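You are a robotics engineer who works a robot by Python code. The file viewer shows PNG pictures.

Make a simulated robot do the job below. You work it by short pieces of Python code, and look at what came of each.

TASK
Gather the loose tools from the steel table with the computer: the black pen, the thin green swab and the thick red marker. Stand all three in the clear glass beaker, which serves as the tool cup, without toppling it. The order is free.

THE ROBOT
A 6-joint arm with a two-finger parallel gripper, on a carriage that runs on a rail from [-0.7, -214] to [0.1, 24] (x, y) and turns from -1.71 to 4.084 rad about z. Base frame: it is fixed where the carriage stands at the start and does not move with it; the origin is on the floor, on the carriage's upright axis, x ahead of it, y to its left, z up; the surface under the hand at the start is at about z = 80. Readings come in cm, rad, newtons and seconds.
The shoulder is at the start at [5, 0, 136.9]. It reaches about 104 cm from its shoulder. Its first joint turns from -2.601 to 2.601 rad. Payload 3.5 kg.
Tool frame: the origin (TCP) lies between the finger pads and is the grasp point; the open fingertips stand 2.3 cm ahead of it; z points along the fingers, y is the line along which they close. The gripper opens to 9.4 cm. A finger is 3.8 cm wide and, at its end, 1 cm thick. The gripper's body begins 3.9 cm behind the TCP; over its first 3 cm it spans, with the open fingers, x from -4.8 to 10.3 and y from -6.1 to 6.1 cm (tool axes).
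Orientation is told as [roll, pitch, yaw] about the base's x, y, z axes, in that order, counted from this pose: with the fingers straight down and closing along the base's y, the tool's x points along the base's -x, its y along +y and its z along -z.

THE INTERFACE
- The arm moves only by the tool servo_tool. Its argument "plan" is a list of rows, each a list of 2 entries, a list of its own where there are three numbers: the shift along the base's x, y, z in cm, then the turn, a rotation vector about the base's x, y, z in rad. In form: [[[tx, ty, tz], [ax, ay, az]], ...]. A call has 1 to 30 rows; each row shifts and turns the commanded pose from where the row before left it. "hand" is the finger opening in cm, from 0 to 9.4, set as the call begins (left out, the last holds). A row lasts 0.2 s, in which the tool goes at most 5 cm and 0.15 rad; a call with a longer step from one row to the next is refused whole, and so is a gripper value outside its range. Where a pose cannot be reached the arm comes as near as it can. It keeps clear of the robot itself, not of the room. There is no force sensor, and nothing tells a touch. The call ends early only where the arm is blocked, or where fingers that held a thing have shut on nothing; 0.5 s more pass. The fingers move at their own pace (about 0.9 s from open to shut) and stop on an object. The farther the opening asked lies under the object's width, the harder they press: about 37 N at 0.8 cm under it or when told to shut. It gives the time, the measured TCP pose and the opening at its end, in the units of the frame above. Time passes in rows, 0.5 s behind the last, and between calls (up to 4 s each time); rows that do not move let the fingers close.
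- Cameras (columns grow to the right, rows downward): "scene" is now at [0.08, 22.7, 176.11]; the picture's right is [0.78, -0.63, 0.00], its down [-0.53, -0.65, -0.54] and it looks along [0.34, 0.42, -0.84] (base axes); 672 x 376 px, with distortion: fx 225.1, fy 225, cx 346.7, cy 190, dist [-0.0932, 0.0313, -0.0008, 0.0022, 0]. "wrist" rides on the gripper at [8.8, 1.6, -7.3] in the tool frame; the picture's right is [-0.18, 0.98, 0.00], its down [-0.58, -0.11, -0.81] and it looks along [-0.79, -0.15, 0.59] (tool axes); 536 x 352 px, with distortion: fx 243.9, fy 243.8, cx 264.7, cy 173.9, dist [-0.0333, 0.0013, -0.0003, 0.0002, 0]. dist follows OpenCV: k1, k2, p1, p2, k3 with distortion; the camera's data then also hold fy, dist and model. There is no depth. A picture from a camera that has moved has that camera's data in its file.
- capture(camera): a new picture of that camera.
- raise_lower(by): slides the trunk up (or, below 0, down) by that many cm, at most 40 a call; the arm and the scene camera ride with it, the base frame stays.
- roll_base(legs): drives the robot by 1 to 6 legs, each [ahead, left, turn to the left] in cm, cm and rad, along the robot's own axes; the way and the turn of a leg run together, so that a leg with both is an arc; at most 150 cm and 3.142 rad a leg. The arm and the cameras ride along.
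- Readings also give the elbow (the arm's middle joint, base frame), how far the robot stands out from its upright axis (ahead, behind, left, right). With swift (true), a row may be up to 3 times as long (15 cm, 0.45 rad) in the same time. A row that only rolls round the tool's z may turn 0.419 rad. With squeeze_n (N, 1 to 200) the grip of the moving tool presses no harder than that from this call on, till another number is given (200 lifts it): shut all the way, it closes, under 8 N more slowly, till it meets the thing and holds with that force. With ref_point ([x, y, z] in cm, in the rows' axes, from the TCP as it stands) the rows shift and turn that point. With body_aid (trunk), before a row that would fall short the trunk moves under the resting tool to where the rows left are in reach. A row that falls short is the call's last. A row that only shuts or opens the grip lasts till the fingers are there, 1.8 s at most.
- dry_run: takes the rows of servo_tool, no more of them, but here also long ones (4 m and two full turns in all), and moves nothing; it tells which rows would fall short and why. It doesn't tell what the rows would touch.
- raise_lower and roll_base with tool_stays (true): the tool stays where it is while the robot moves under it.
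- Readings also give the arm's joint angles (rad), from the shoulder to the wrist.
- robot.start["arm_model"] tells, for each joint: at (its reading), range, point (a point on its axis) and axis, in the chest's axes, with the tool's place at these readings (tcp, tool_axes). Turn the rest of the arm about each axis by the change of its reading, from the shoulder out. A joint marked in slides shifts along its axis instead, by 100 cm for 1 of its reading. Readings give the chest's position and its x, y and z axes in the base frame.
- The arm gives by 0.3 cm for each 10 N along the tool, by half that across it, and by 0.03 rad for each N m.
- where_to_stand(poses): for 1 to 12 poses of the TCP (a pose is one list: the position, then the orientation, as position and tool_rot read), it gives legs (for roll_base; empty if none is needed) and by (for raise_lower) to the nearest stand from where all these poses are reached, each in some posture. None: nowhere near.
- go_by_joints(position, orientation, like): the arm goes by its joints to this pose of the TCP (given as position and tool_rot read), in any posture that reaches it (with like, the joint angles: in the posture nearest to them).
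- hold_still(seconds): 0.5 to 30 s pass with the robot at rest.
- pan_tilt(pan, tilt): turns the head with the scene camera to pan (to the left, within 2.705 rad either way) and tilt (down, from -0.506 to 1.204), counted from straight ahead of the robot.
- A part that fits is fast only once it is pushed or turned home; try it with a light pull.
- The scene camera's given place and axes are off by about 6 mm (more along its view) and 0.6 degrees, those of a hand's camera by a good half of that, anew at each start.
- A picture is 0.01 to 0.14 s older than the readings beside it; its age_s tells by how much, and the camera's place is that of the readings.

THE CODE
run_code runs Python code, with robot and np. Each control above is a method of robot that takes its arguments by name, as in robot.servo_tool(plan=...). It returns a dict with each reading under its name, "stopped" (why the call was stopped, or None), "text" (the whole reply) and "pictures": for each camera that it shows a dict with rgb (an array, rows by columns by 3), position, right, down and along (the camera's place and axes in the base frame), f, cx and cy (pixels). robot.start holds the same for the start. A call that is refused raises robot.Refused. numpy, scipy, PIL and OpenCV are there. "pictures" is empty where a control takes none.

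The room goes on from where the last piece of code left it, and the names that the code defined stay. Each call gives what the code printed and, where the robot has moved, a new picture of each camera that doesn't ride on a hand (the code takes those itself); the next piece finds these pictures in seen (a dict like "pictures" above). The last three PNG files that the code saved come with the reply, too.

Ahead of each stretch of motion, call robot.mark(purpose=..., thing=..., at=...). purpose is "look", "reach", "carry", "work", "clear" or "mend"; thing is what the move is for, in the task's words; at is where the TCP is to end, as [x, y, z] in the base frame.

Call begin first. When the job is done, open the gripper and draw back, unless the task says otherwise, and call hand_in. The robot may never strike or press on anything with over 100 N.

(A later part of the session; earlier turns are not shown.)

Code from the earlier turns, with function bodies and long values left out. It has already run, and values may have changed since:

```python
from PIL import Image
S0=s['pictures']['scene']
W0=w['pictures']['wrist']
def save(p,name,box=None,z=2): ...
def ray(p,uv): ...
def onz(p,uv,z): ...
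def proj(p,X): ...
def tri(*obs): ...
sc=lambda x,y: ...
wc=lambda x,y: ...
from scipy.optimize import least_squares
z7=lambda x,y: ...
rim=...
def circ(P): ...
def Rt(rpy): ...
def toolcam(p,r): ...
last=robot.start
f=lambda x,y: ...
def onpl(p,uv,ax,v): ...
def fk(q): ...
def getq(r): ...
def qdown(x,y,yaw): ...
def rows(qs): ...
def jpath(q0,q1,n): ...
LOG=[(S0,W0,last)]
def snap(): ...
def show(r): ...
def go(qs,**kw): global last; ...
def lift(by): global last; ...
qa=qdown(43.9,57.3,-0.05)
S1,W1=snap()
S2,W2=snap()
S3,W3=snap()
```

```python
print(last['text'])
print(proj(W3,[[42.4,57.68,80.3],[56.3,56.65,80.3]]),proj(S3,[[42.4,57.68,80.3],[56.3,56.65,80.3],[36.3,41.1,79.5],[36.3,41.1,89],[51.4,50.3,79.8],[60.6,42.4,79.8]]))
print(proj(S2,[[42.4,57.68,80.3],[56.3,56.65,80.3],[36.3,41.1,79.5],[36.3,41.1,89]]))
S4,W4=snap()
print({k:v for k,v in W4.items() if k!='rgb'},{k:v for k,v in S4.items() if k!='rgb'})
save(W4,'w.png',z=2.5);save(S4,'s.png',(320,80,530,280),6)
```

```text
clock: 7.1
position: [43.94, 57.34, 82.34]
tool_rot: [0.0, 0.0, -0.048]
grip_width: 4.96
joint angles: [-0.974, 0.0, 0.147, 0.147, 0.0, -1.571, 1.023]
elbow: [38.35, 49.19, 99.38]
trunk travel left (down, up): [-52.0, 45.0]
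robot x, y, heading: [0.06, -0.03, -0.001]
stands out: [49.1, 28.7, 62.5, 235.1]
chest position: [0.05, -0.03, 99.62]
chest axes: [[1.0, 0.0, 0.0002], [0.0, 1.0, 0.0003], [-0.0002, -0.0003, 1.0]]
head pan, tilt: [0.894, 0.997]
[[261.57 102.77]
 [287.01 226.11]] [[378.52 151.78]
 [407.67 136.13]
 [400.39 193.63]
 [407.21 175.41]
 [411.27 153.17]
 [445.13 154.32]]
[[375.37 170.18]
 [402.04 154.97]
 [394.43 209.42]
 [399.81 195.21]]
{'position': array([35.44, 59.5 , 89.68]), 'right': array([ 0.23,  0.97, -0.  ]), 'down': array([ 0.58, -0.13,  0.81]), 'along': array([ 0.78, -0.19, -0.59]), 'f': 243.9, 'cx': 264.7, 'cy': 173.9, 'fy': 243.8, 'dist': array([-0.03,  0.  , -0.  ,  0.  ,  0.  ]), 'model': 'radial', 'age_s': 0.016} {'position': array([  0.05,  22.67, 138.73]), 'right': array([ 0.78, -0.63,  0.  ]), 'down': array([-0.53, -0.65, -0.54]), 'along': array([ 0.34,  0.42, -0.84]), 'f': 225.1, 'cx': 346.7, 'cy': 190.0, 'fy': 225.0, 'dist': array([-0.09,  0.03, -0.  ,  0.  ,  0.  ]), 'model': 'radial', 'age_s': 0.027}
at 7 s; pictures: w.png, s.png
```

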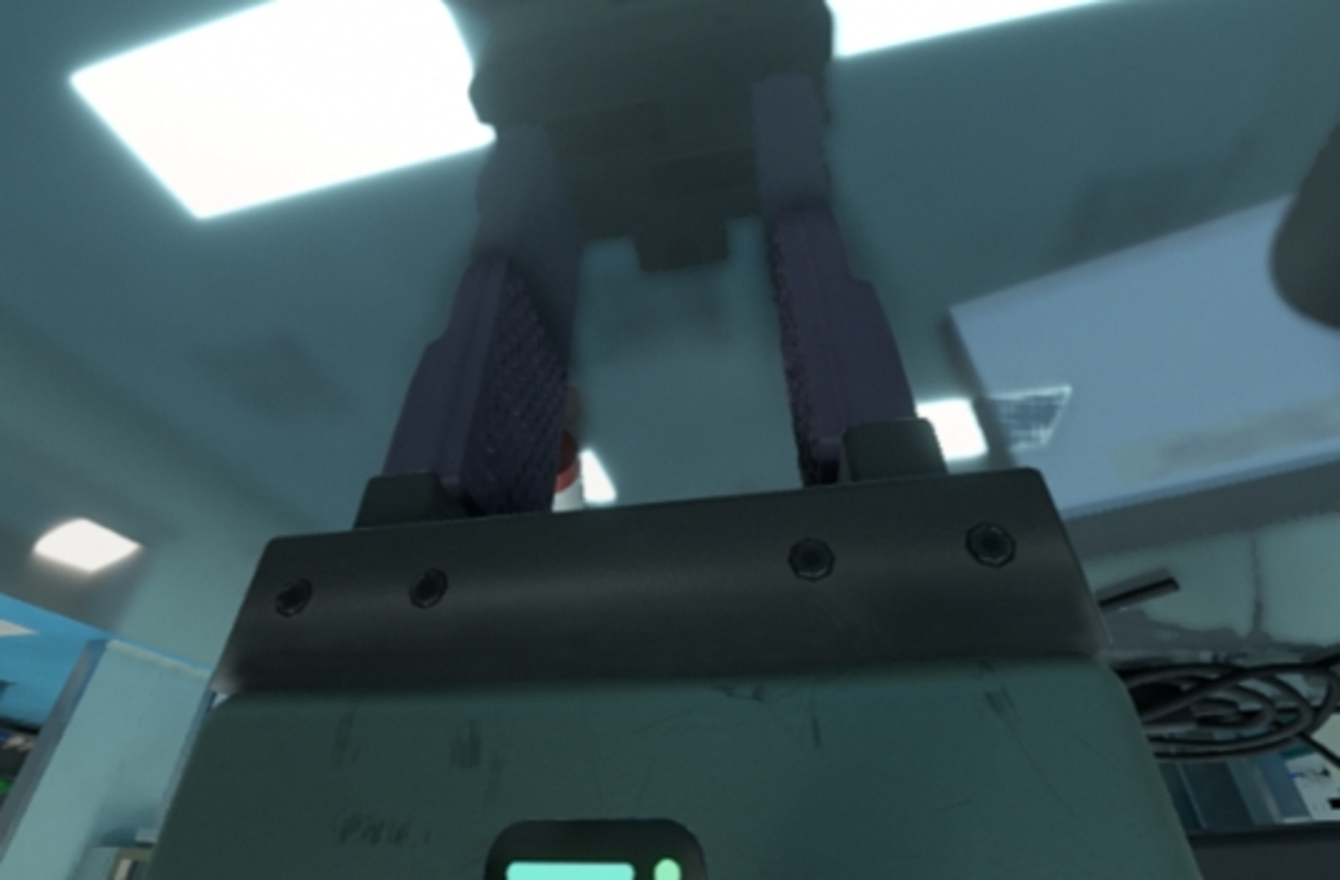

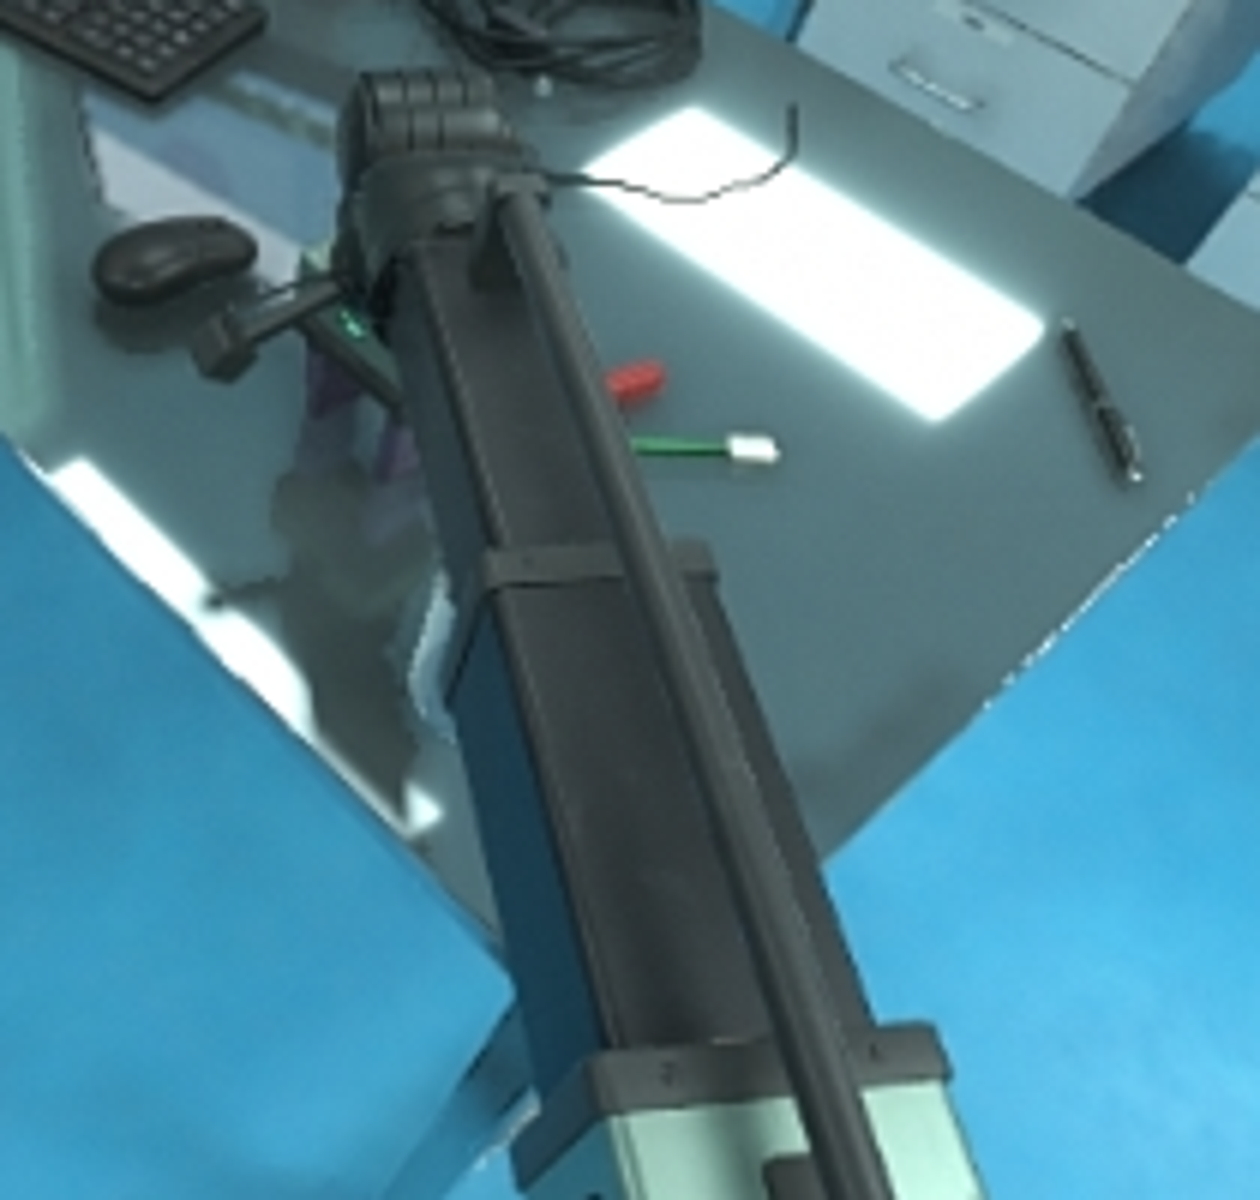

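```python
s6=lambda x,y:(320+(x+.5)/6-.5,80+(y+.5)/6-.5)
z5=lambda x,y:(130+(x+.5)/5-.5,(y+.5)/5-.5)
print('cap',onz(S4,s6(662,375),80.6),'swab head',onz(S4,s6(752,448),79.8),'old butt',onz(S2,s6(331,547),80.3))
print('butt right edge',onz(W3,z5(502,895),80.3),onz(W3,z5(515,1015),80.3))
print('pen',onz(S4,s6(1066,322),80),onz(S4,s6(1134,481),80))
# reflection: finger top corners (real) and mirror
T3=toolcam(W3,last)
for real,mir,y in [((985,878),(857,168),2.48),((268,957),(437,253),-2.48)]:
    P=onpl(T3,z5(*real),0,2.0);Q=onpl(T3,z5(*mir),0,2.0);print(P,Q,(P[2]+Q[2])/2)
print(onpl(T3,z5(365,515),0,2.0),onpl(T3,z5(903,435),0,2.0))
# marker mirror
for z in (80,80.3,80.6,81):
    P=onz(W3,z5(502,895),z);Q=onpl(W3,z5(520,820),0,P[0]);print(P,Q)
im=W3['rgb'][60:170,170:350].astype(float)+W4['rgb'][60:170,170:350];im=np.clip((im/2-25)*3,0,255)
save({'rgb':im},'w.png',z=7)
```

```text
cap [60.18 49.33 80.6 ] swab head [60.56 42.47 79.8 ] old butt [42.03 57.63 80.3 ]
butt right edge [47.89 54.14 80.3 ] [51.   53.23 80.3 ]
pen [86.02 36.24 80.  ] [76.8  26.32 80.  ]
[ 2.    2.53 -2.75] [2.   2.58 7.21] 2.232639339046096
[ 2.   -2.41 -2.79] [ 2.   -2.4   7.08] 2.148204698700387
[ 2.   -2.49  2.15] [2.   2.53 2.06]
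[48.29 53.97 80.  ] [48.29 54.13 78.7 ]
[47.89 54.14 80.3 ] [47.89 54.3  79.04]
[47.49 54.32 80.6 ] [47.49 54.46 79.38]
[46.96 54.54 81.  ] [46.96 54.68 79.84]
at 7 s; pictures: w.png
```

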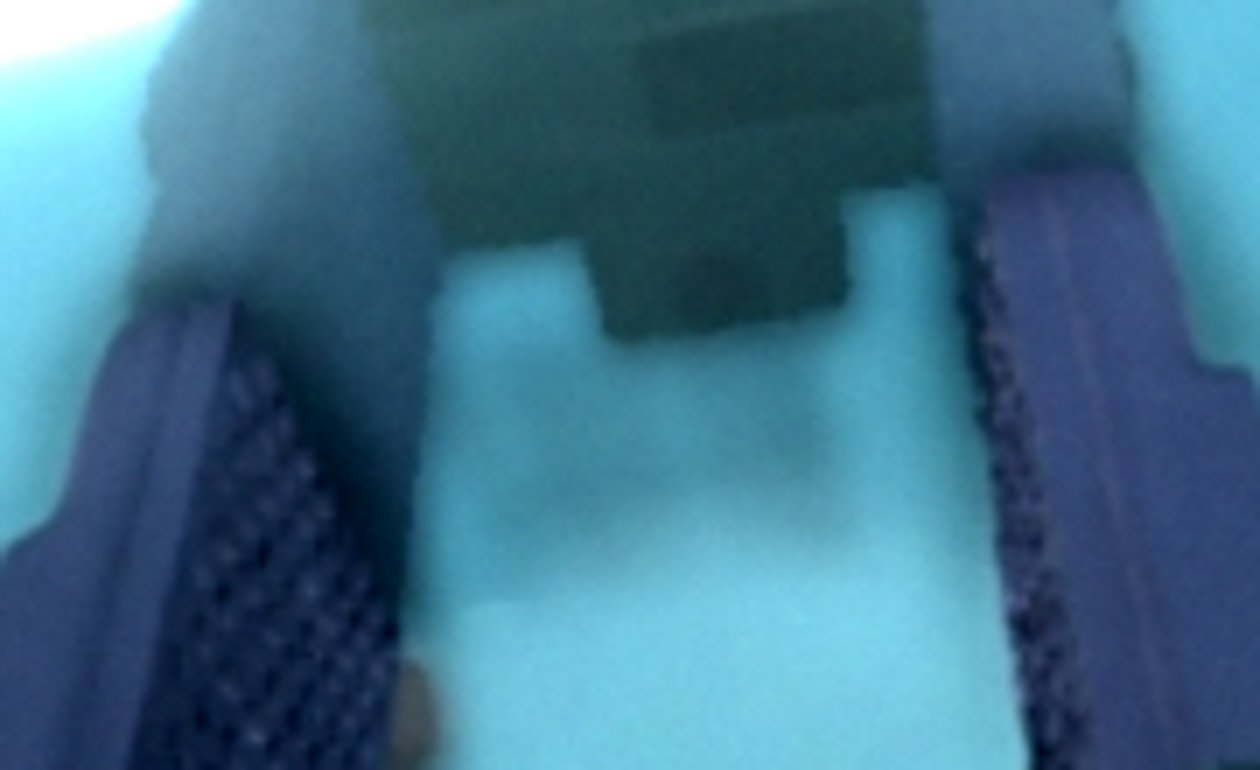

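```python
robot.mark(purpose='mend',thing='thick red marker',at=[48.3,53.2,82.6])
lift(3.2)
qb=qdown(48.3,53.18,-0.33)
go(jpath(qa,qb,4),hand=4.5)
S5,W5=snap();save(W5,'w.png',z=2.5)
```

```text
{'stopped': None, 'clock': 8.2, 'position': [44.03, 57.4, 85.48], 'tool_rot': [0.0, 0.002, -0.048], 'grip_width': 5.0, 'joint angles': [-0.974, 0.0, 0.147, 0.147, 0.002, -1.573, 1.021], 'chest position': [0.04, -0.03, 102.7]}
{'stopped': None, 'clock': 9.5, 'position': [48.31, 53.32, 85.57], 'tool_rot': [-0.001, 0.001, -0.329], 'grip_width': 4.47, 'joint angles': [-0.887, 0.0, 0.143, 0.143, 0.002, -1.573, 1.215], 'chest position': [0.03, -0.03, 102.7]}
at 9 s; pictures: scene, w.png
```

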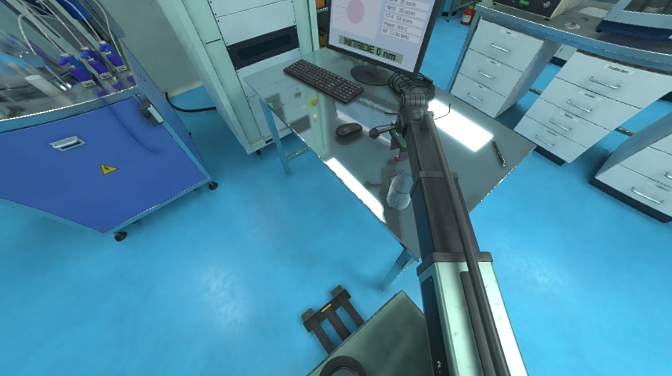

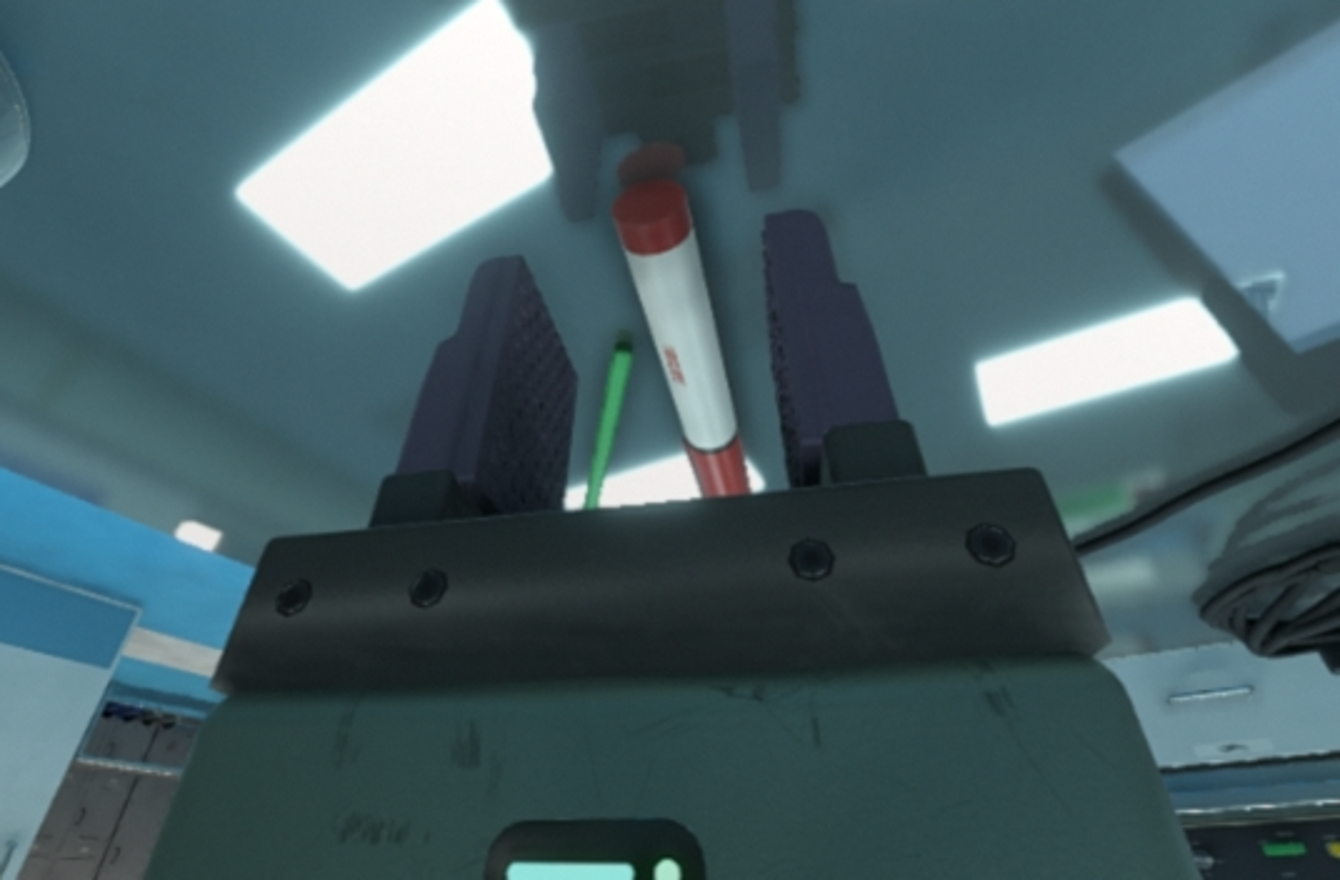

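```python
for uv in [(649,203),(626,248),(693,228),(684,440),(738,432)]: print(uv,onz(W5,wc(*uv),80.9))
print('swab end',onz(W5,wc(624,346),80.25),tri((W0,wc(826,216)),(W1,wc(589,46)),(W2,wc(541,303)),(W5,wc(624,346))))
robot.mark(purpose='reach',thing='thick red marker',at=[48.3,53.3,82.6])
lift(-2.95)
S6,W6=snap();save(W6,'w.png',z=2.5);save(S5,'s.png',(365,160,435,230),14)
```

```text
(649, 203) [47.22 53.58 80.9 ]
(626, 248) [47.97 52.52 80.9 ]
(693, 228) [48.26 54.13 80.9 ]
(684, 440) [55.4  50.14 80.9 ]
(738, 432) [55.87 51.89 80.9 ]
swab end [51.22 50.38 80.25] (array([51.37, 50.28, 79.92]), [0.05, 0.05, 0.1, 0.11])
{'stopped': None, 'clock': 10.5, 'position': [48.32, 53.38, 82.47], 'tool_rot': [-0.003, 0.001, -0.329], 'grip_width': 4.47, 'joint angles': [-0.887, 0.0, 0.143, 0.143, 0.0, -1.573, 1.215], 'chest position': [-0.01, -0.04, 99.59]}
at 11 s; pictures: scene, w.png, s.png
```

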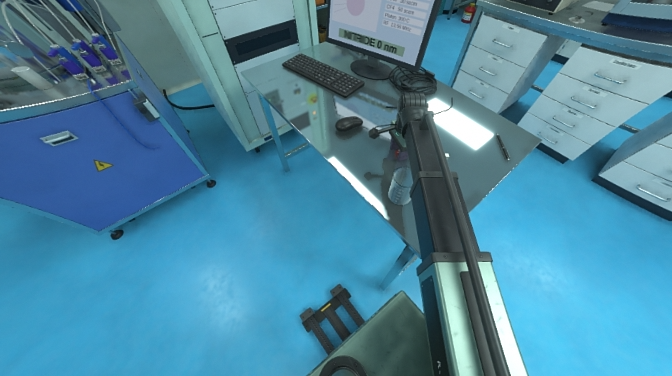

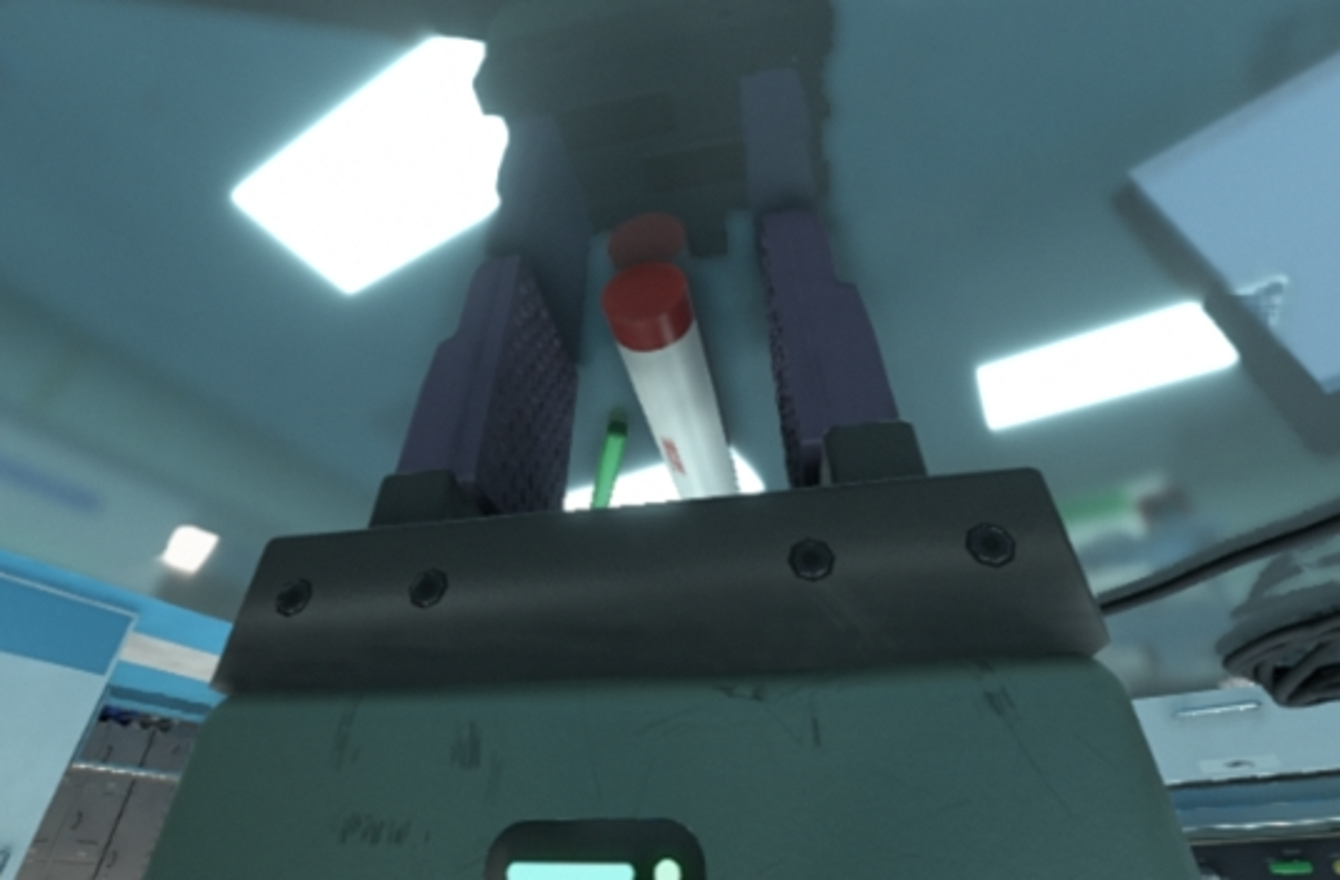

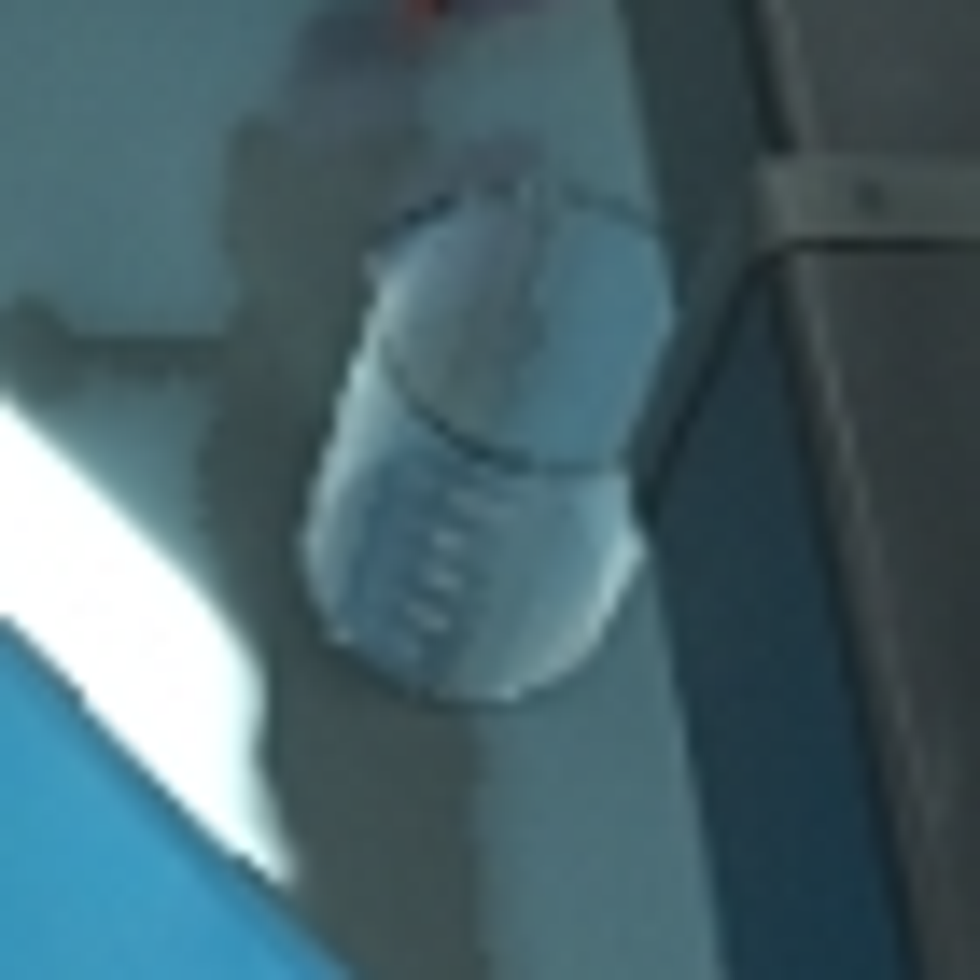

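```python
last=robot.servo_tool(plan=[[[0,0,0],[0,0,0]]],hand=0,squeeze_n=25);show(last)
S7,W7=snap();save(W7,'w.png',(130,0,410,230),4)
print([ (round(S['position'][2]-39.26,2),round(W['position'][2]+9.93,2),r['position'][2]+17.2,r['chest position'][2]) for S,W,r in LOG])
s14=lambda x,y:(365+(x+.5)/14-.5,160+(y+.5)/14-.5)
rimS=[s14(*p) for p in [(378,262),(420,212),(480,188),(560,188),(630,215),(385,350),(425,412),(490,455),(560,468),(610,465)]]
botS=[s14(*p) for p in [(303,560),(330,635),(400,690),(470,703),(550,685),(610,630),(643,550)]]
for z in (88,88.5,89,89.5,90): print(z,circ([onz(S5,uv,z) for uv in rimS]),circ([onz(W0,uv,z) for uv in rim]))
print(circ([onz(S5,uv,80.2) for uv in botS]))
T6=toolcam(W6,LOG[-2][2])
for x in (.6,.9,1.2,1.5): print(x,onpl(T6,wc(645,291),0,x),onpl(T6,wc(647,240),0,x),onpl(T6,wc(603,298),0,x),onpl(T6,wc(687,283),0,x))
```

```text
{'stopped': None, 'clock': 12.5, 'position': [48.31, 53.38, 82.47], 'tool_rot': [-0.002, 0.001, -0.328], 'grip_width': 1.55, 'joint angles': [-0.887, 0.0, 0.143, 0.143, 0.0, -1.573, 1.215], 'chest position': [-0.01, -0.04, 99.59]}
[(np.float64(136.85), np.float64(136.85), 136.88, 136.82), (np.float64(136.85), np.float64(137.0), 136.89, 136.82), (np.float64(109.89), np.float64(109.94), 109.88000000000001, 109.82), (np.float64(99.47), np.float64(99.61), 99.54, 99.62), (np.float64(99.47), np.float64(99.61), 99.54, 99.62), (np.float64(102.7), np.float64(102.8), 102.77, 102.7), (np.float64(99.69), np.float64(99.84), 99.67, 99.59), (np.float64(99.69), np.float64(99.84), 99.67, 99.59)]
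88 (array([36.58, 41.59]), np.float64(3.6239058583103496)) (array([36.58, 41.05]), np.float64(3.5700232634468403))
88.5 (array([36.24, 41.42]), np.float64(3.5903263006909345)) (array([36.34, 41.06]), np.float64(3.524159655231831))
89 (array([35.91, 41.24]), np.float64(3.556746743070909)) (array([36.1 , 41.07]), np.float64(3.4782960470168205))
89.5 (array([35.57, 41.07]), np.float64(3.523167185451514)) (array([35.85, 41.09]), np.float64(3.4324324388021066))
90 (array([35.23, 40.89]), np.float64(3.4895876278320834)) (array([35.61, 41.1 ]), np.float64(3.3865688305868287))
(array([35.76, 41.04]), np.float64(3.907963903903912))
0.6 [ 0.6  -0.25  2.15] [ 0.6  -0.23  3.82] [ 0.6  -1.12  2.12] [0.6  0.61 2.21]
0.9 [ 0.9  -0.18  1.79] [ 0.9  -0.16  3.4 ] [ 0.9  -1.02  1.76] [0.9  0.64 1.84]
1.2 [ 1.2  -0.11  1.42] [ 1.2  -0.1   2.97] [ 1.2  -0.92  1.4 ] [1.2  0.68 1.48]
1.5 [ 1.5  -0.04  1.06] [ 1.5  -0.03  2.54] [ 1.5  -0.81  1.04] [1.5  0.71 1.11]
at 13 s; pictures: scene, w.png
```

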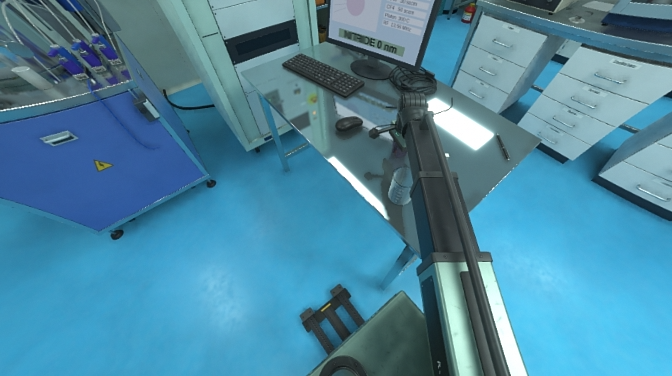

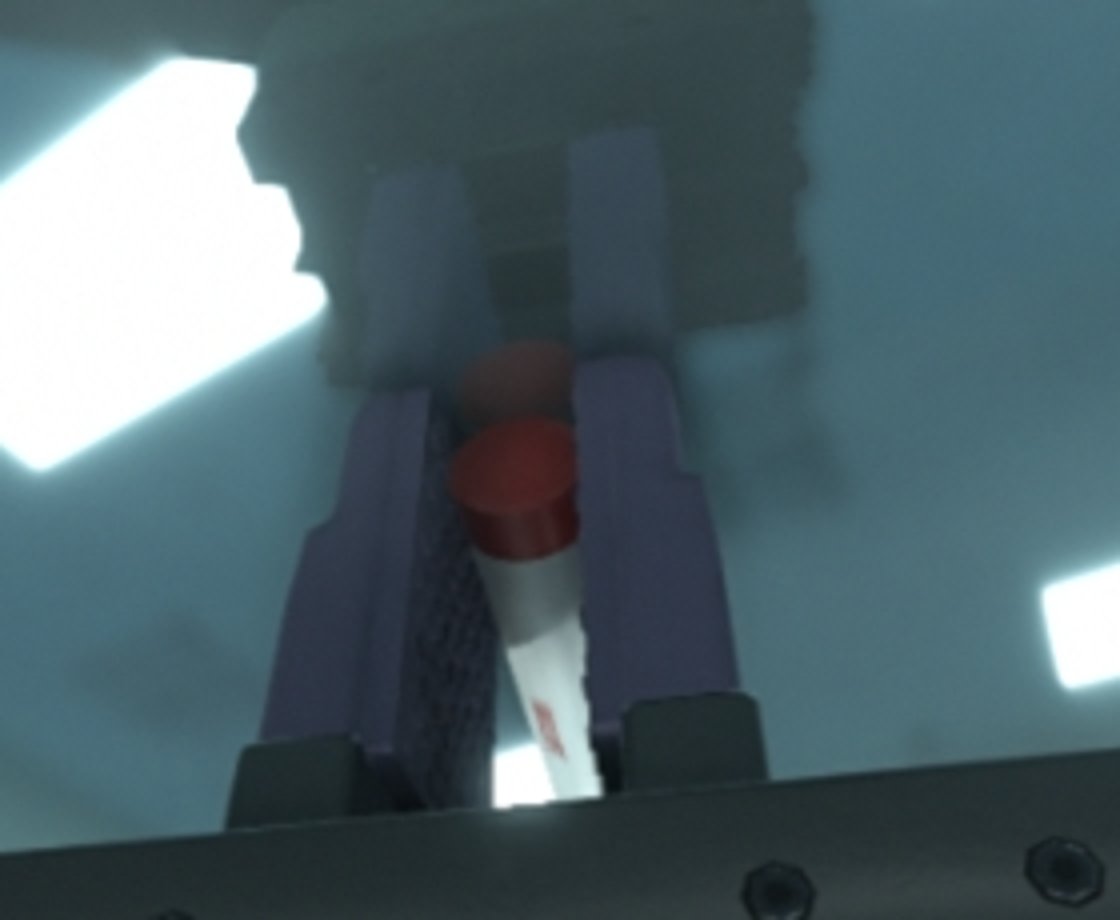

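```python
BC=np.array([35.9,41.1]);BR=3.5;BZ=89.5
def qput(tip,h,lat,theta,j7=np.pi/2,j6=-np.pi/2):
    def e(v):
        p,R=fk([v[0],v[1],np.pi/2-theta,j6,j7]);u=R[:2,2]/np.linalg.norm(R[:2,2]);n=np.array([u[1],-u[0]])
        return (p+R@tip)[:2]-(BC+h*u+lat*n)
    v=least_squares(e,[.6,48]).x;return np.array([v[0],v[1],np.pi/2-theta,j6,j7])
def boxpts(x,y,z,n=5): return np.array([[a,b,c] for a in np.linspace(*x,n) for b in np.linspace(*y,n) for c in np.linspace(*z,n)])
def clear(q,zw,tip,top=BZ,rad=BR):
    p,R=fk(q);p=p+[0,0,zw];out=[]
    for P in (np.linspace([1,0,tip[2]],tip,10),boxpts((-1.9,1.9),(-2.5,2.5),(-3.9,2.3)),boxpts((-4.8,10.3),(-6.1,6.1),(-12,-3.9),7)):
        X=p+P@R.T;dr=np.linalg.norm(X[:,:2]-BC,axis=1)-rad;dz=X[:,2]-top
        out.append(np.hypot(np.maximum(dr,0),np.maximum(dz,0)).min())
    return np.array(out),p+R@tip
def ease(t): t=np.clip(t,0,1);return .5*t+.5*(3*t**2-2*t**3)
def spath(q0,q1,n,win):
    win=np.array(win,float);return [q0+(q1-q0)*ease((t-win[:,0])/(win[:,1]-win[:,0])) for t in np.linspace(0,1,n+1)]
def steps(qs): r=rows(qs);return max(np.linalg.norm(a) for a,b in r),max(np.linalg.norm(b) for a,b in r)
tipM=np.array([-12.6,0,1.6]);qc=qput(tipM,-1.3,0,np.radians(15));print(qc,fk(qc)[0])
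P=spath(qb,qc,14,[(0,1),(.1,1),(0,.9),(0,1),(0,1)])
for q in P: print(*clear(q,109.3,tipM))
print(steps(P),robot.dry_run(plan=rows(P))['text'])
```

```text
[ 0.61 48.8   1.31 -1.57  1.57] [35.66 41.44 -4.45]
[13.42 10.74  8.74] [60.22 49.1  90.5 ]
[13.44 10.75  9.16] [59.81 49.03 89.78]
[13.   10.3   9.25] [58.86 48.62 88.94]
[12.05  9.37  9.01] [57.3  47.86 88.11]
[11.02  8.43  8.58] [55.37 47.07 87.41]
[9.99 7.4  7.94] [53.15 46.3  86.96]
[8.75 6.25 7.12] [50.74 45.6  86.83]
[7.34 5.74 6.66] [48.25 44.96 87.07]
[5.73 6.22 7.02] [45.78 44.37 87.66]
[4.08 7.5  7.95] [43.46 43.8  88.54]
[2.35 9.14 9.06] [41.35 43.22 89.6 ]
[ 1.3  10.78 10.19] [39.52 42.62 90.72]
[ 2.25 12.19 11.2 ] [38.03 41.99 91.75]
[ 2.76 12.88 11.71] [37.09 41.08 92.26]
[ 2.76 12.92 11.77] [36.64 40.03 92.26]
(np.float64(2.3130223934051584), np.float64(0.14013823258751448)) every row is in reach
at 13 s; pictures: scene
```

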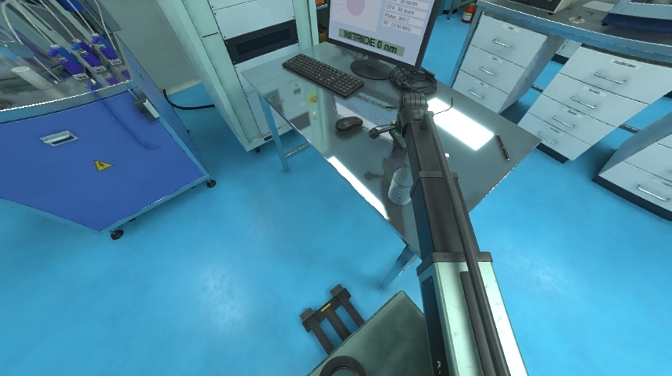

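```python
P=spath(qb,qc,15,[(0,1),(.1,1),(0,.82),(0,1),(0,1)])
print(np.min([clear(q,110.7,tipM)[0] for q in P],0),steps(P));assert steps(P)[1]<.15
robot.mark(purpose='carry',thing='thick red marker',at=[35.7,41.4,93.4])
lift(11)
S8,W8=snap();save(W8,'w0.png',(130,0,410,230),3)
assert last['grip_width']>1.3
go(P)
S9,W9=snap();save(W9,'w.png',z=2.5);save(S9,'s.png',(360,90,520,230),8)
```

```text
[3.34 7.66 8.05] (np.float64(2.275458915687374), np.float64(0.14141578581297176))
{'stopped': None, 'clock': 14.3, 'position': [48.39, 53.29, 93.44], 'tool_rot': [-0.002, 0.001, -0.328], 'grip_width': 1.55, 'joint angles': [-0.887, 0.0, 0.143, 0.143, 0.0, -1.573, 1.215], 'chest position': [0.02, 0.09, 110.78]}
{'stopped': None, 'clock': 17.7, 'position': [35.8, 41.46, 106.21], 'tool_rot': [0.0, 1.311, -0.961], 'grip_width': 1.55, 'joint angles': [-0.606, 0.0, 0.045, 0.045, 1.311, -1.576, 1.569], 'chest position': [0.02, 0.1, 110.82]}
at 18 s; pictures: scene, w0.png, w.png, s.png
```

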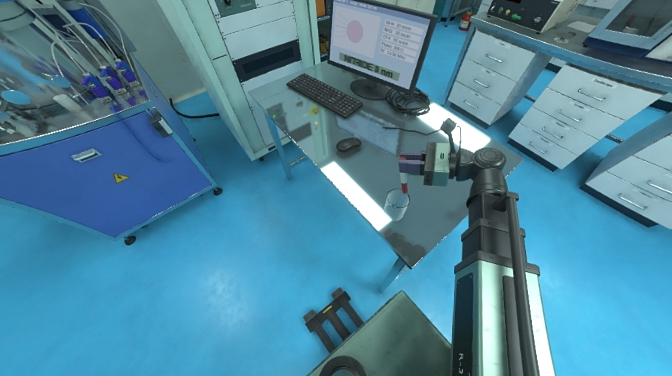

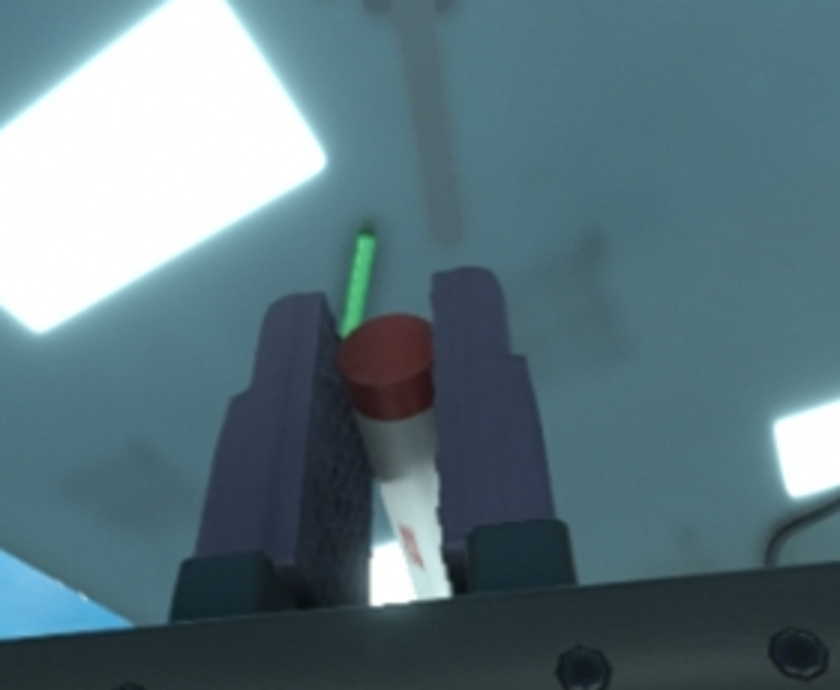

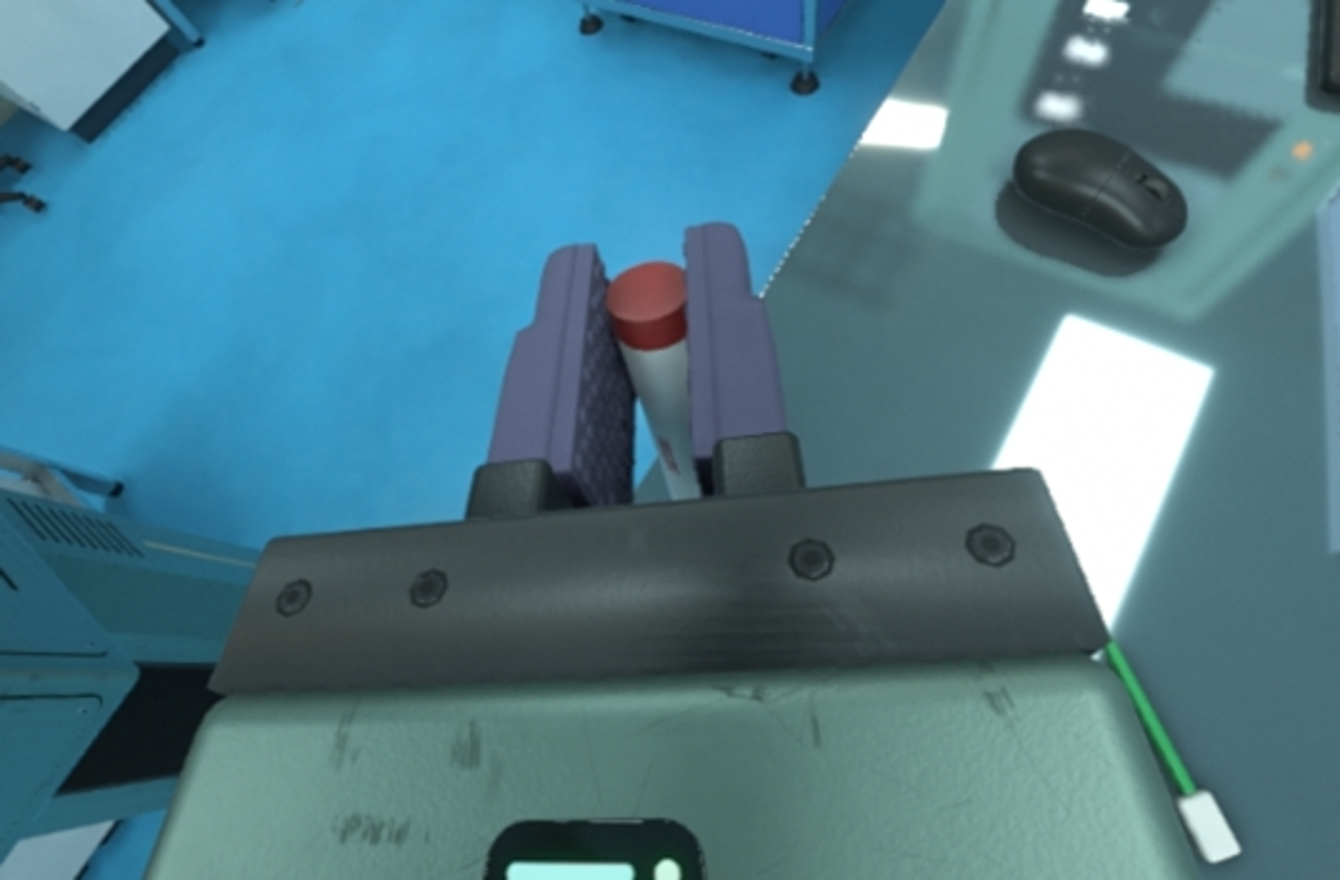

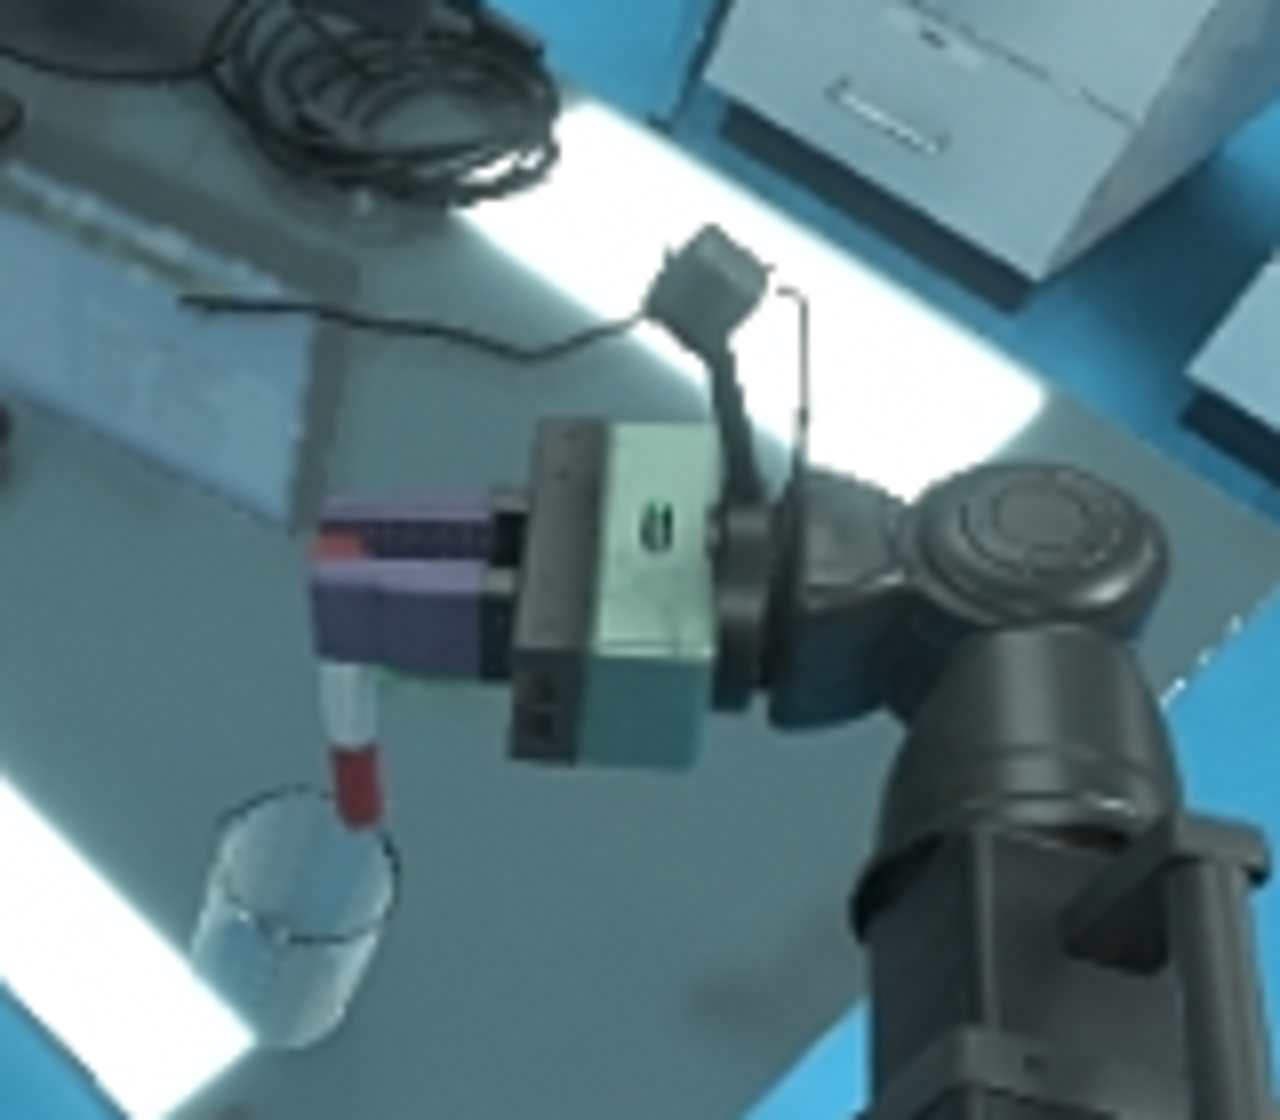

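```python
from PIL import ImageDraw
def over(p,r,name,box,z,tip=None,extra=[]):
    im=Image.fromarray(np.array(p['rgb'],dtype=np.uint8)).crop(box);im=im.resize((im.width*z,im.height*z),Image.BICUBIC);d=ImageDraw.Draw(im)
    def dots(X,c):
        for u,v in proj(p,X): x=(u+.5-box[0])*z;y=(v+.5-box[1])*z;d.ellipse([x-2,y-2,x+2,y+2],fill=c)
    a=np.linspace(0,2*np.pi,24)
    for zz in (80,BZ): dots(np.c_[BC[0]+BR*np.cos(a),BC[1]+BR*np.sin(a),zz+0*a],'yellow')
    R=Rt(r['tool_rot']);t=np.array(r['position']);g=r['grip_width']/2
    dots(t+np.array([[x,y,2.3] for x in(-1.8,1.8) for y in(-g-1,-g,g,g+1)])@R.T,'cyan')
    if tip is not None:
        dots(t+np.linspace([1.1,0,tip[2]],tip,8)@R.T,'lime');e=t+R@tip;print('tip',e);dots([[e[0],e[1],BZ]],'magenta')
    for X in extra: dots(X,'orange')
    im.save(name)
over(S9,last,'s.png',(370,140,460,230),12,tipM)
```

```text
tip [36.77 40.07 93.62]
at 18 s; pictures: s.png
```

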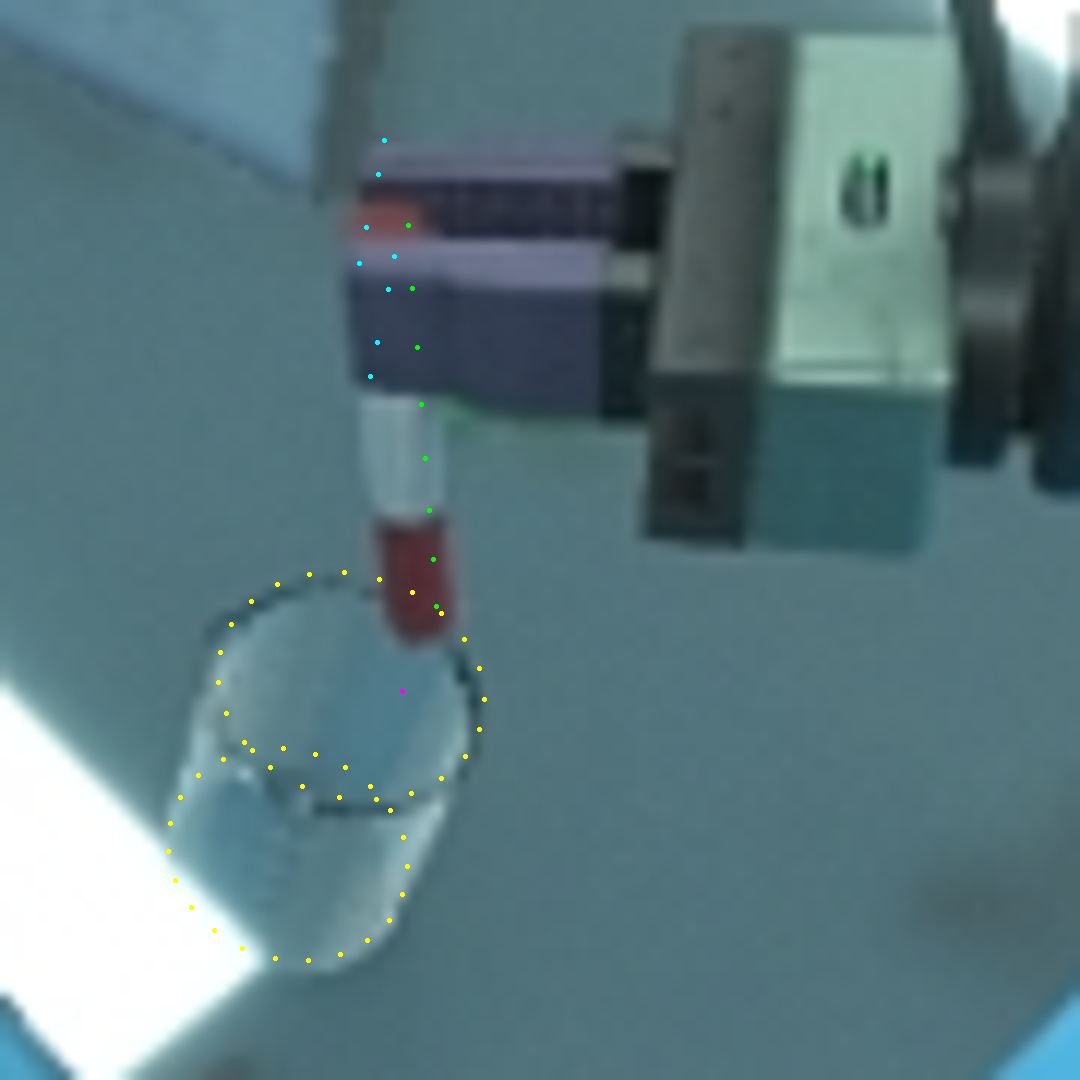

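```python
lift(-12.7)
S10,W10=snap();over(S10,last,'s.png',(370,130,470,220),12,tipM);save(W10,'w.png',(130,0,410,230),3)
```

```text
{'stopped': None, 'clock': 19.7, 'position': [35.81, 41.5, 93.64], 'tool_rot': [0.002, 1.307, -0.959], 'grip_width': 1.55, 'joint angles': [-0.606, 0.0, 0.045, 0.045, 1.307, -1.574, 1.569], 'chest position': [0.01, 0.08, 98.07]}
tip [36.81 40.08 81.06]
at 20 s; pictures: scene, s.png, w.png
```

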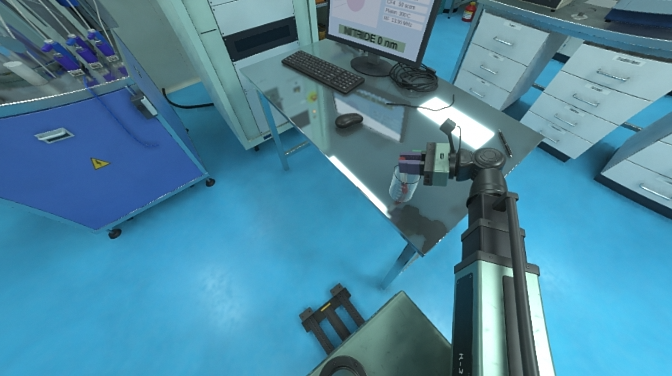

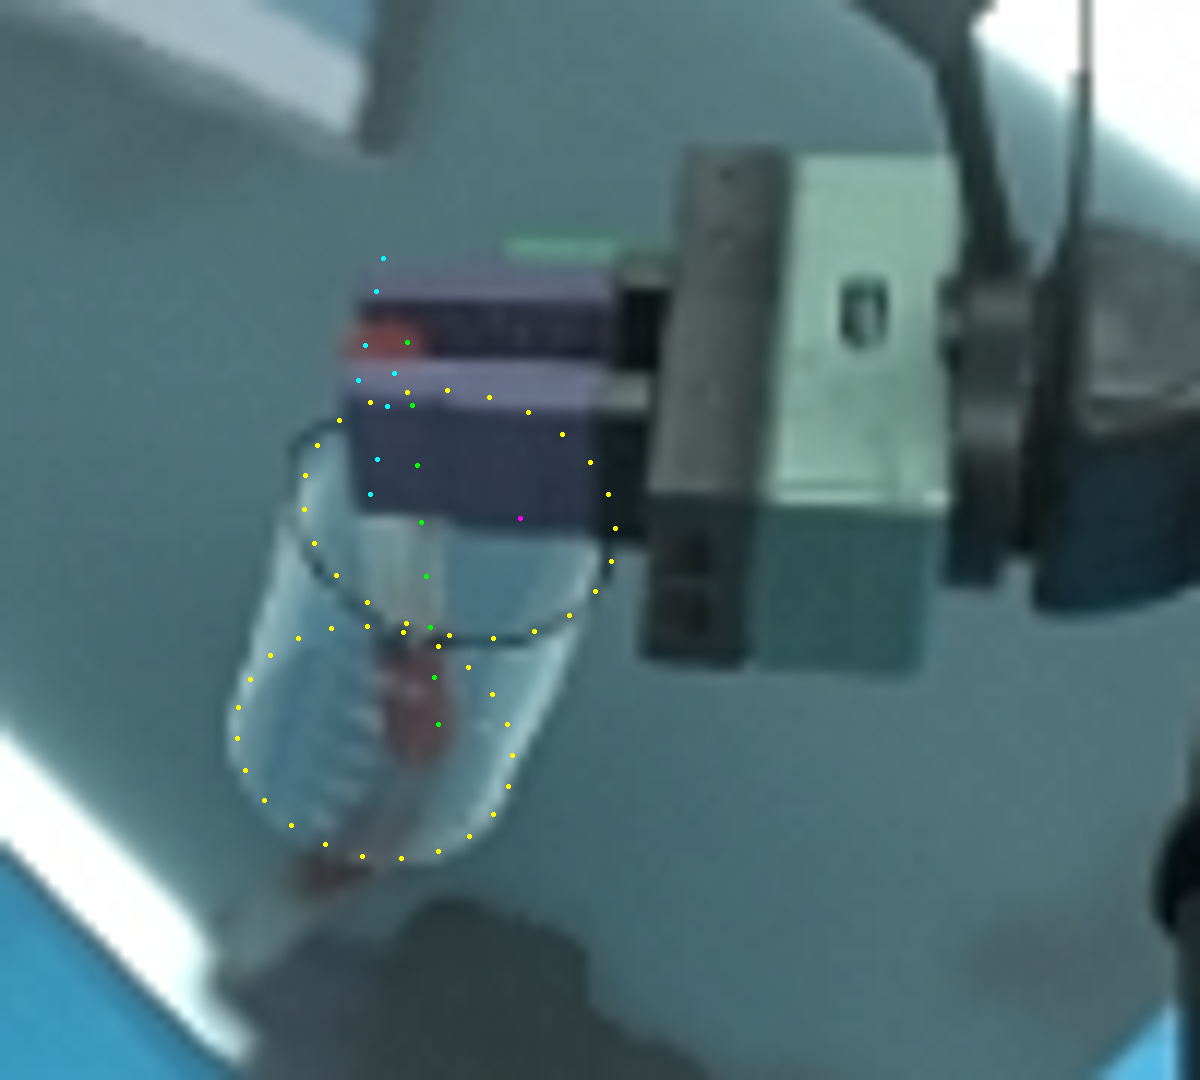

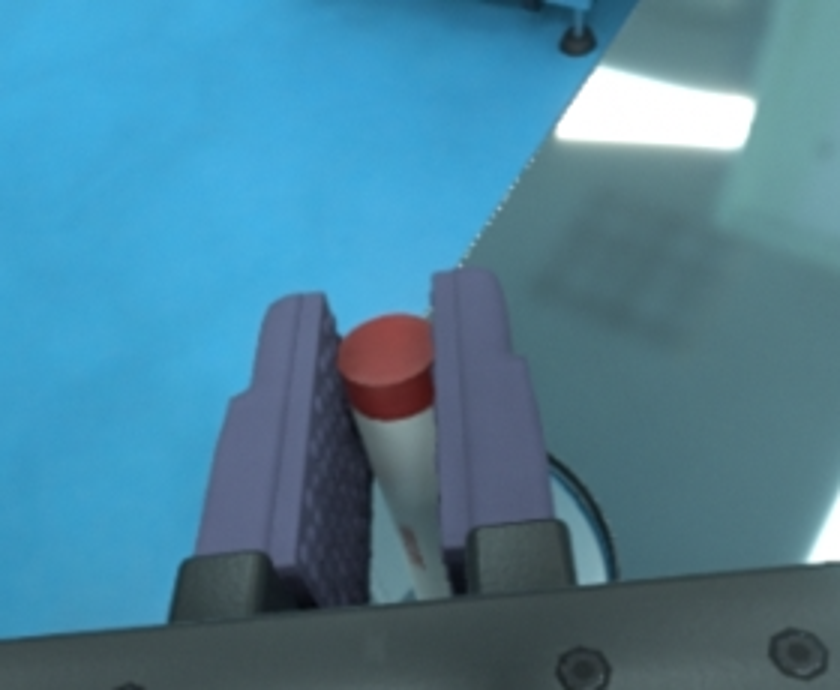

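```python
robot.mark(purpose='clear',thing='thick red marker',at=[35.8,41.5,103.6])
last=robot.servo_tool(plan=[[[0,0,0],[0,0,0]]],hand=3.8);show(last)
S11,W11=snap();over(S11,last,'s.png',(370,130,470,220),12);over(W11,last,'w.png',(130,0,410,230),4)
```

```text
{'stopped': None, 'clock': 20.4, 'position': [35.79, 41.48, 93.64], 'tool_rot': [0.001, 1.306, -0.968], 'grip_width': 3.79, 'joint angles': [-0.606, 0.0, 0.044, 0.044, 1.307, -1.566, 1.571], 'chest position': [0.01, 0.08, 98.07]}
at 20 s; pictures: scene, s.png, w.png
```

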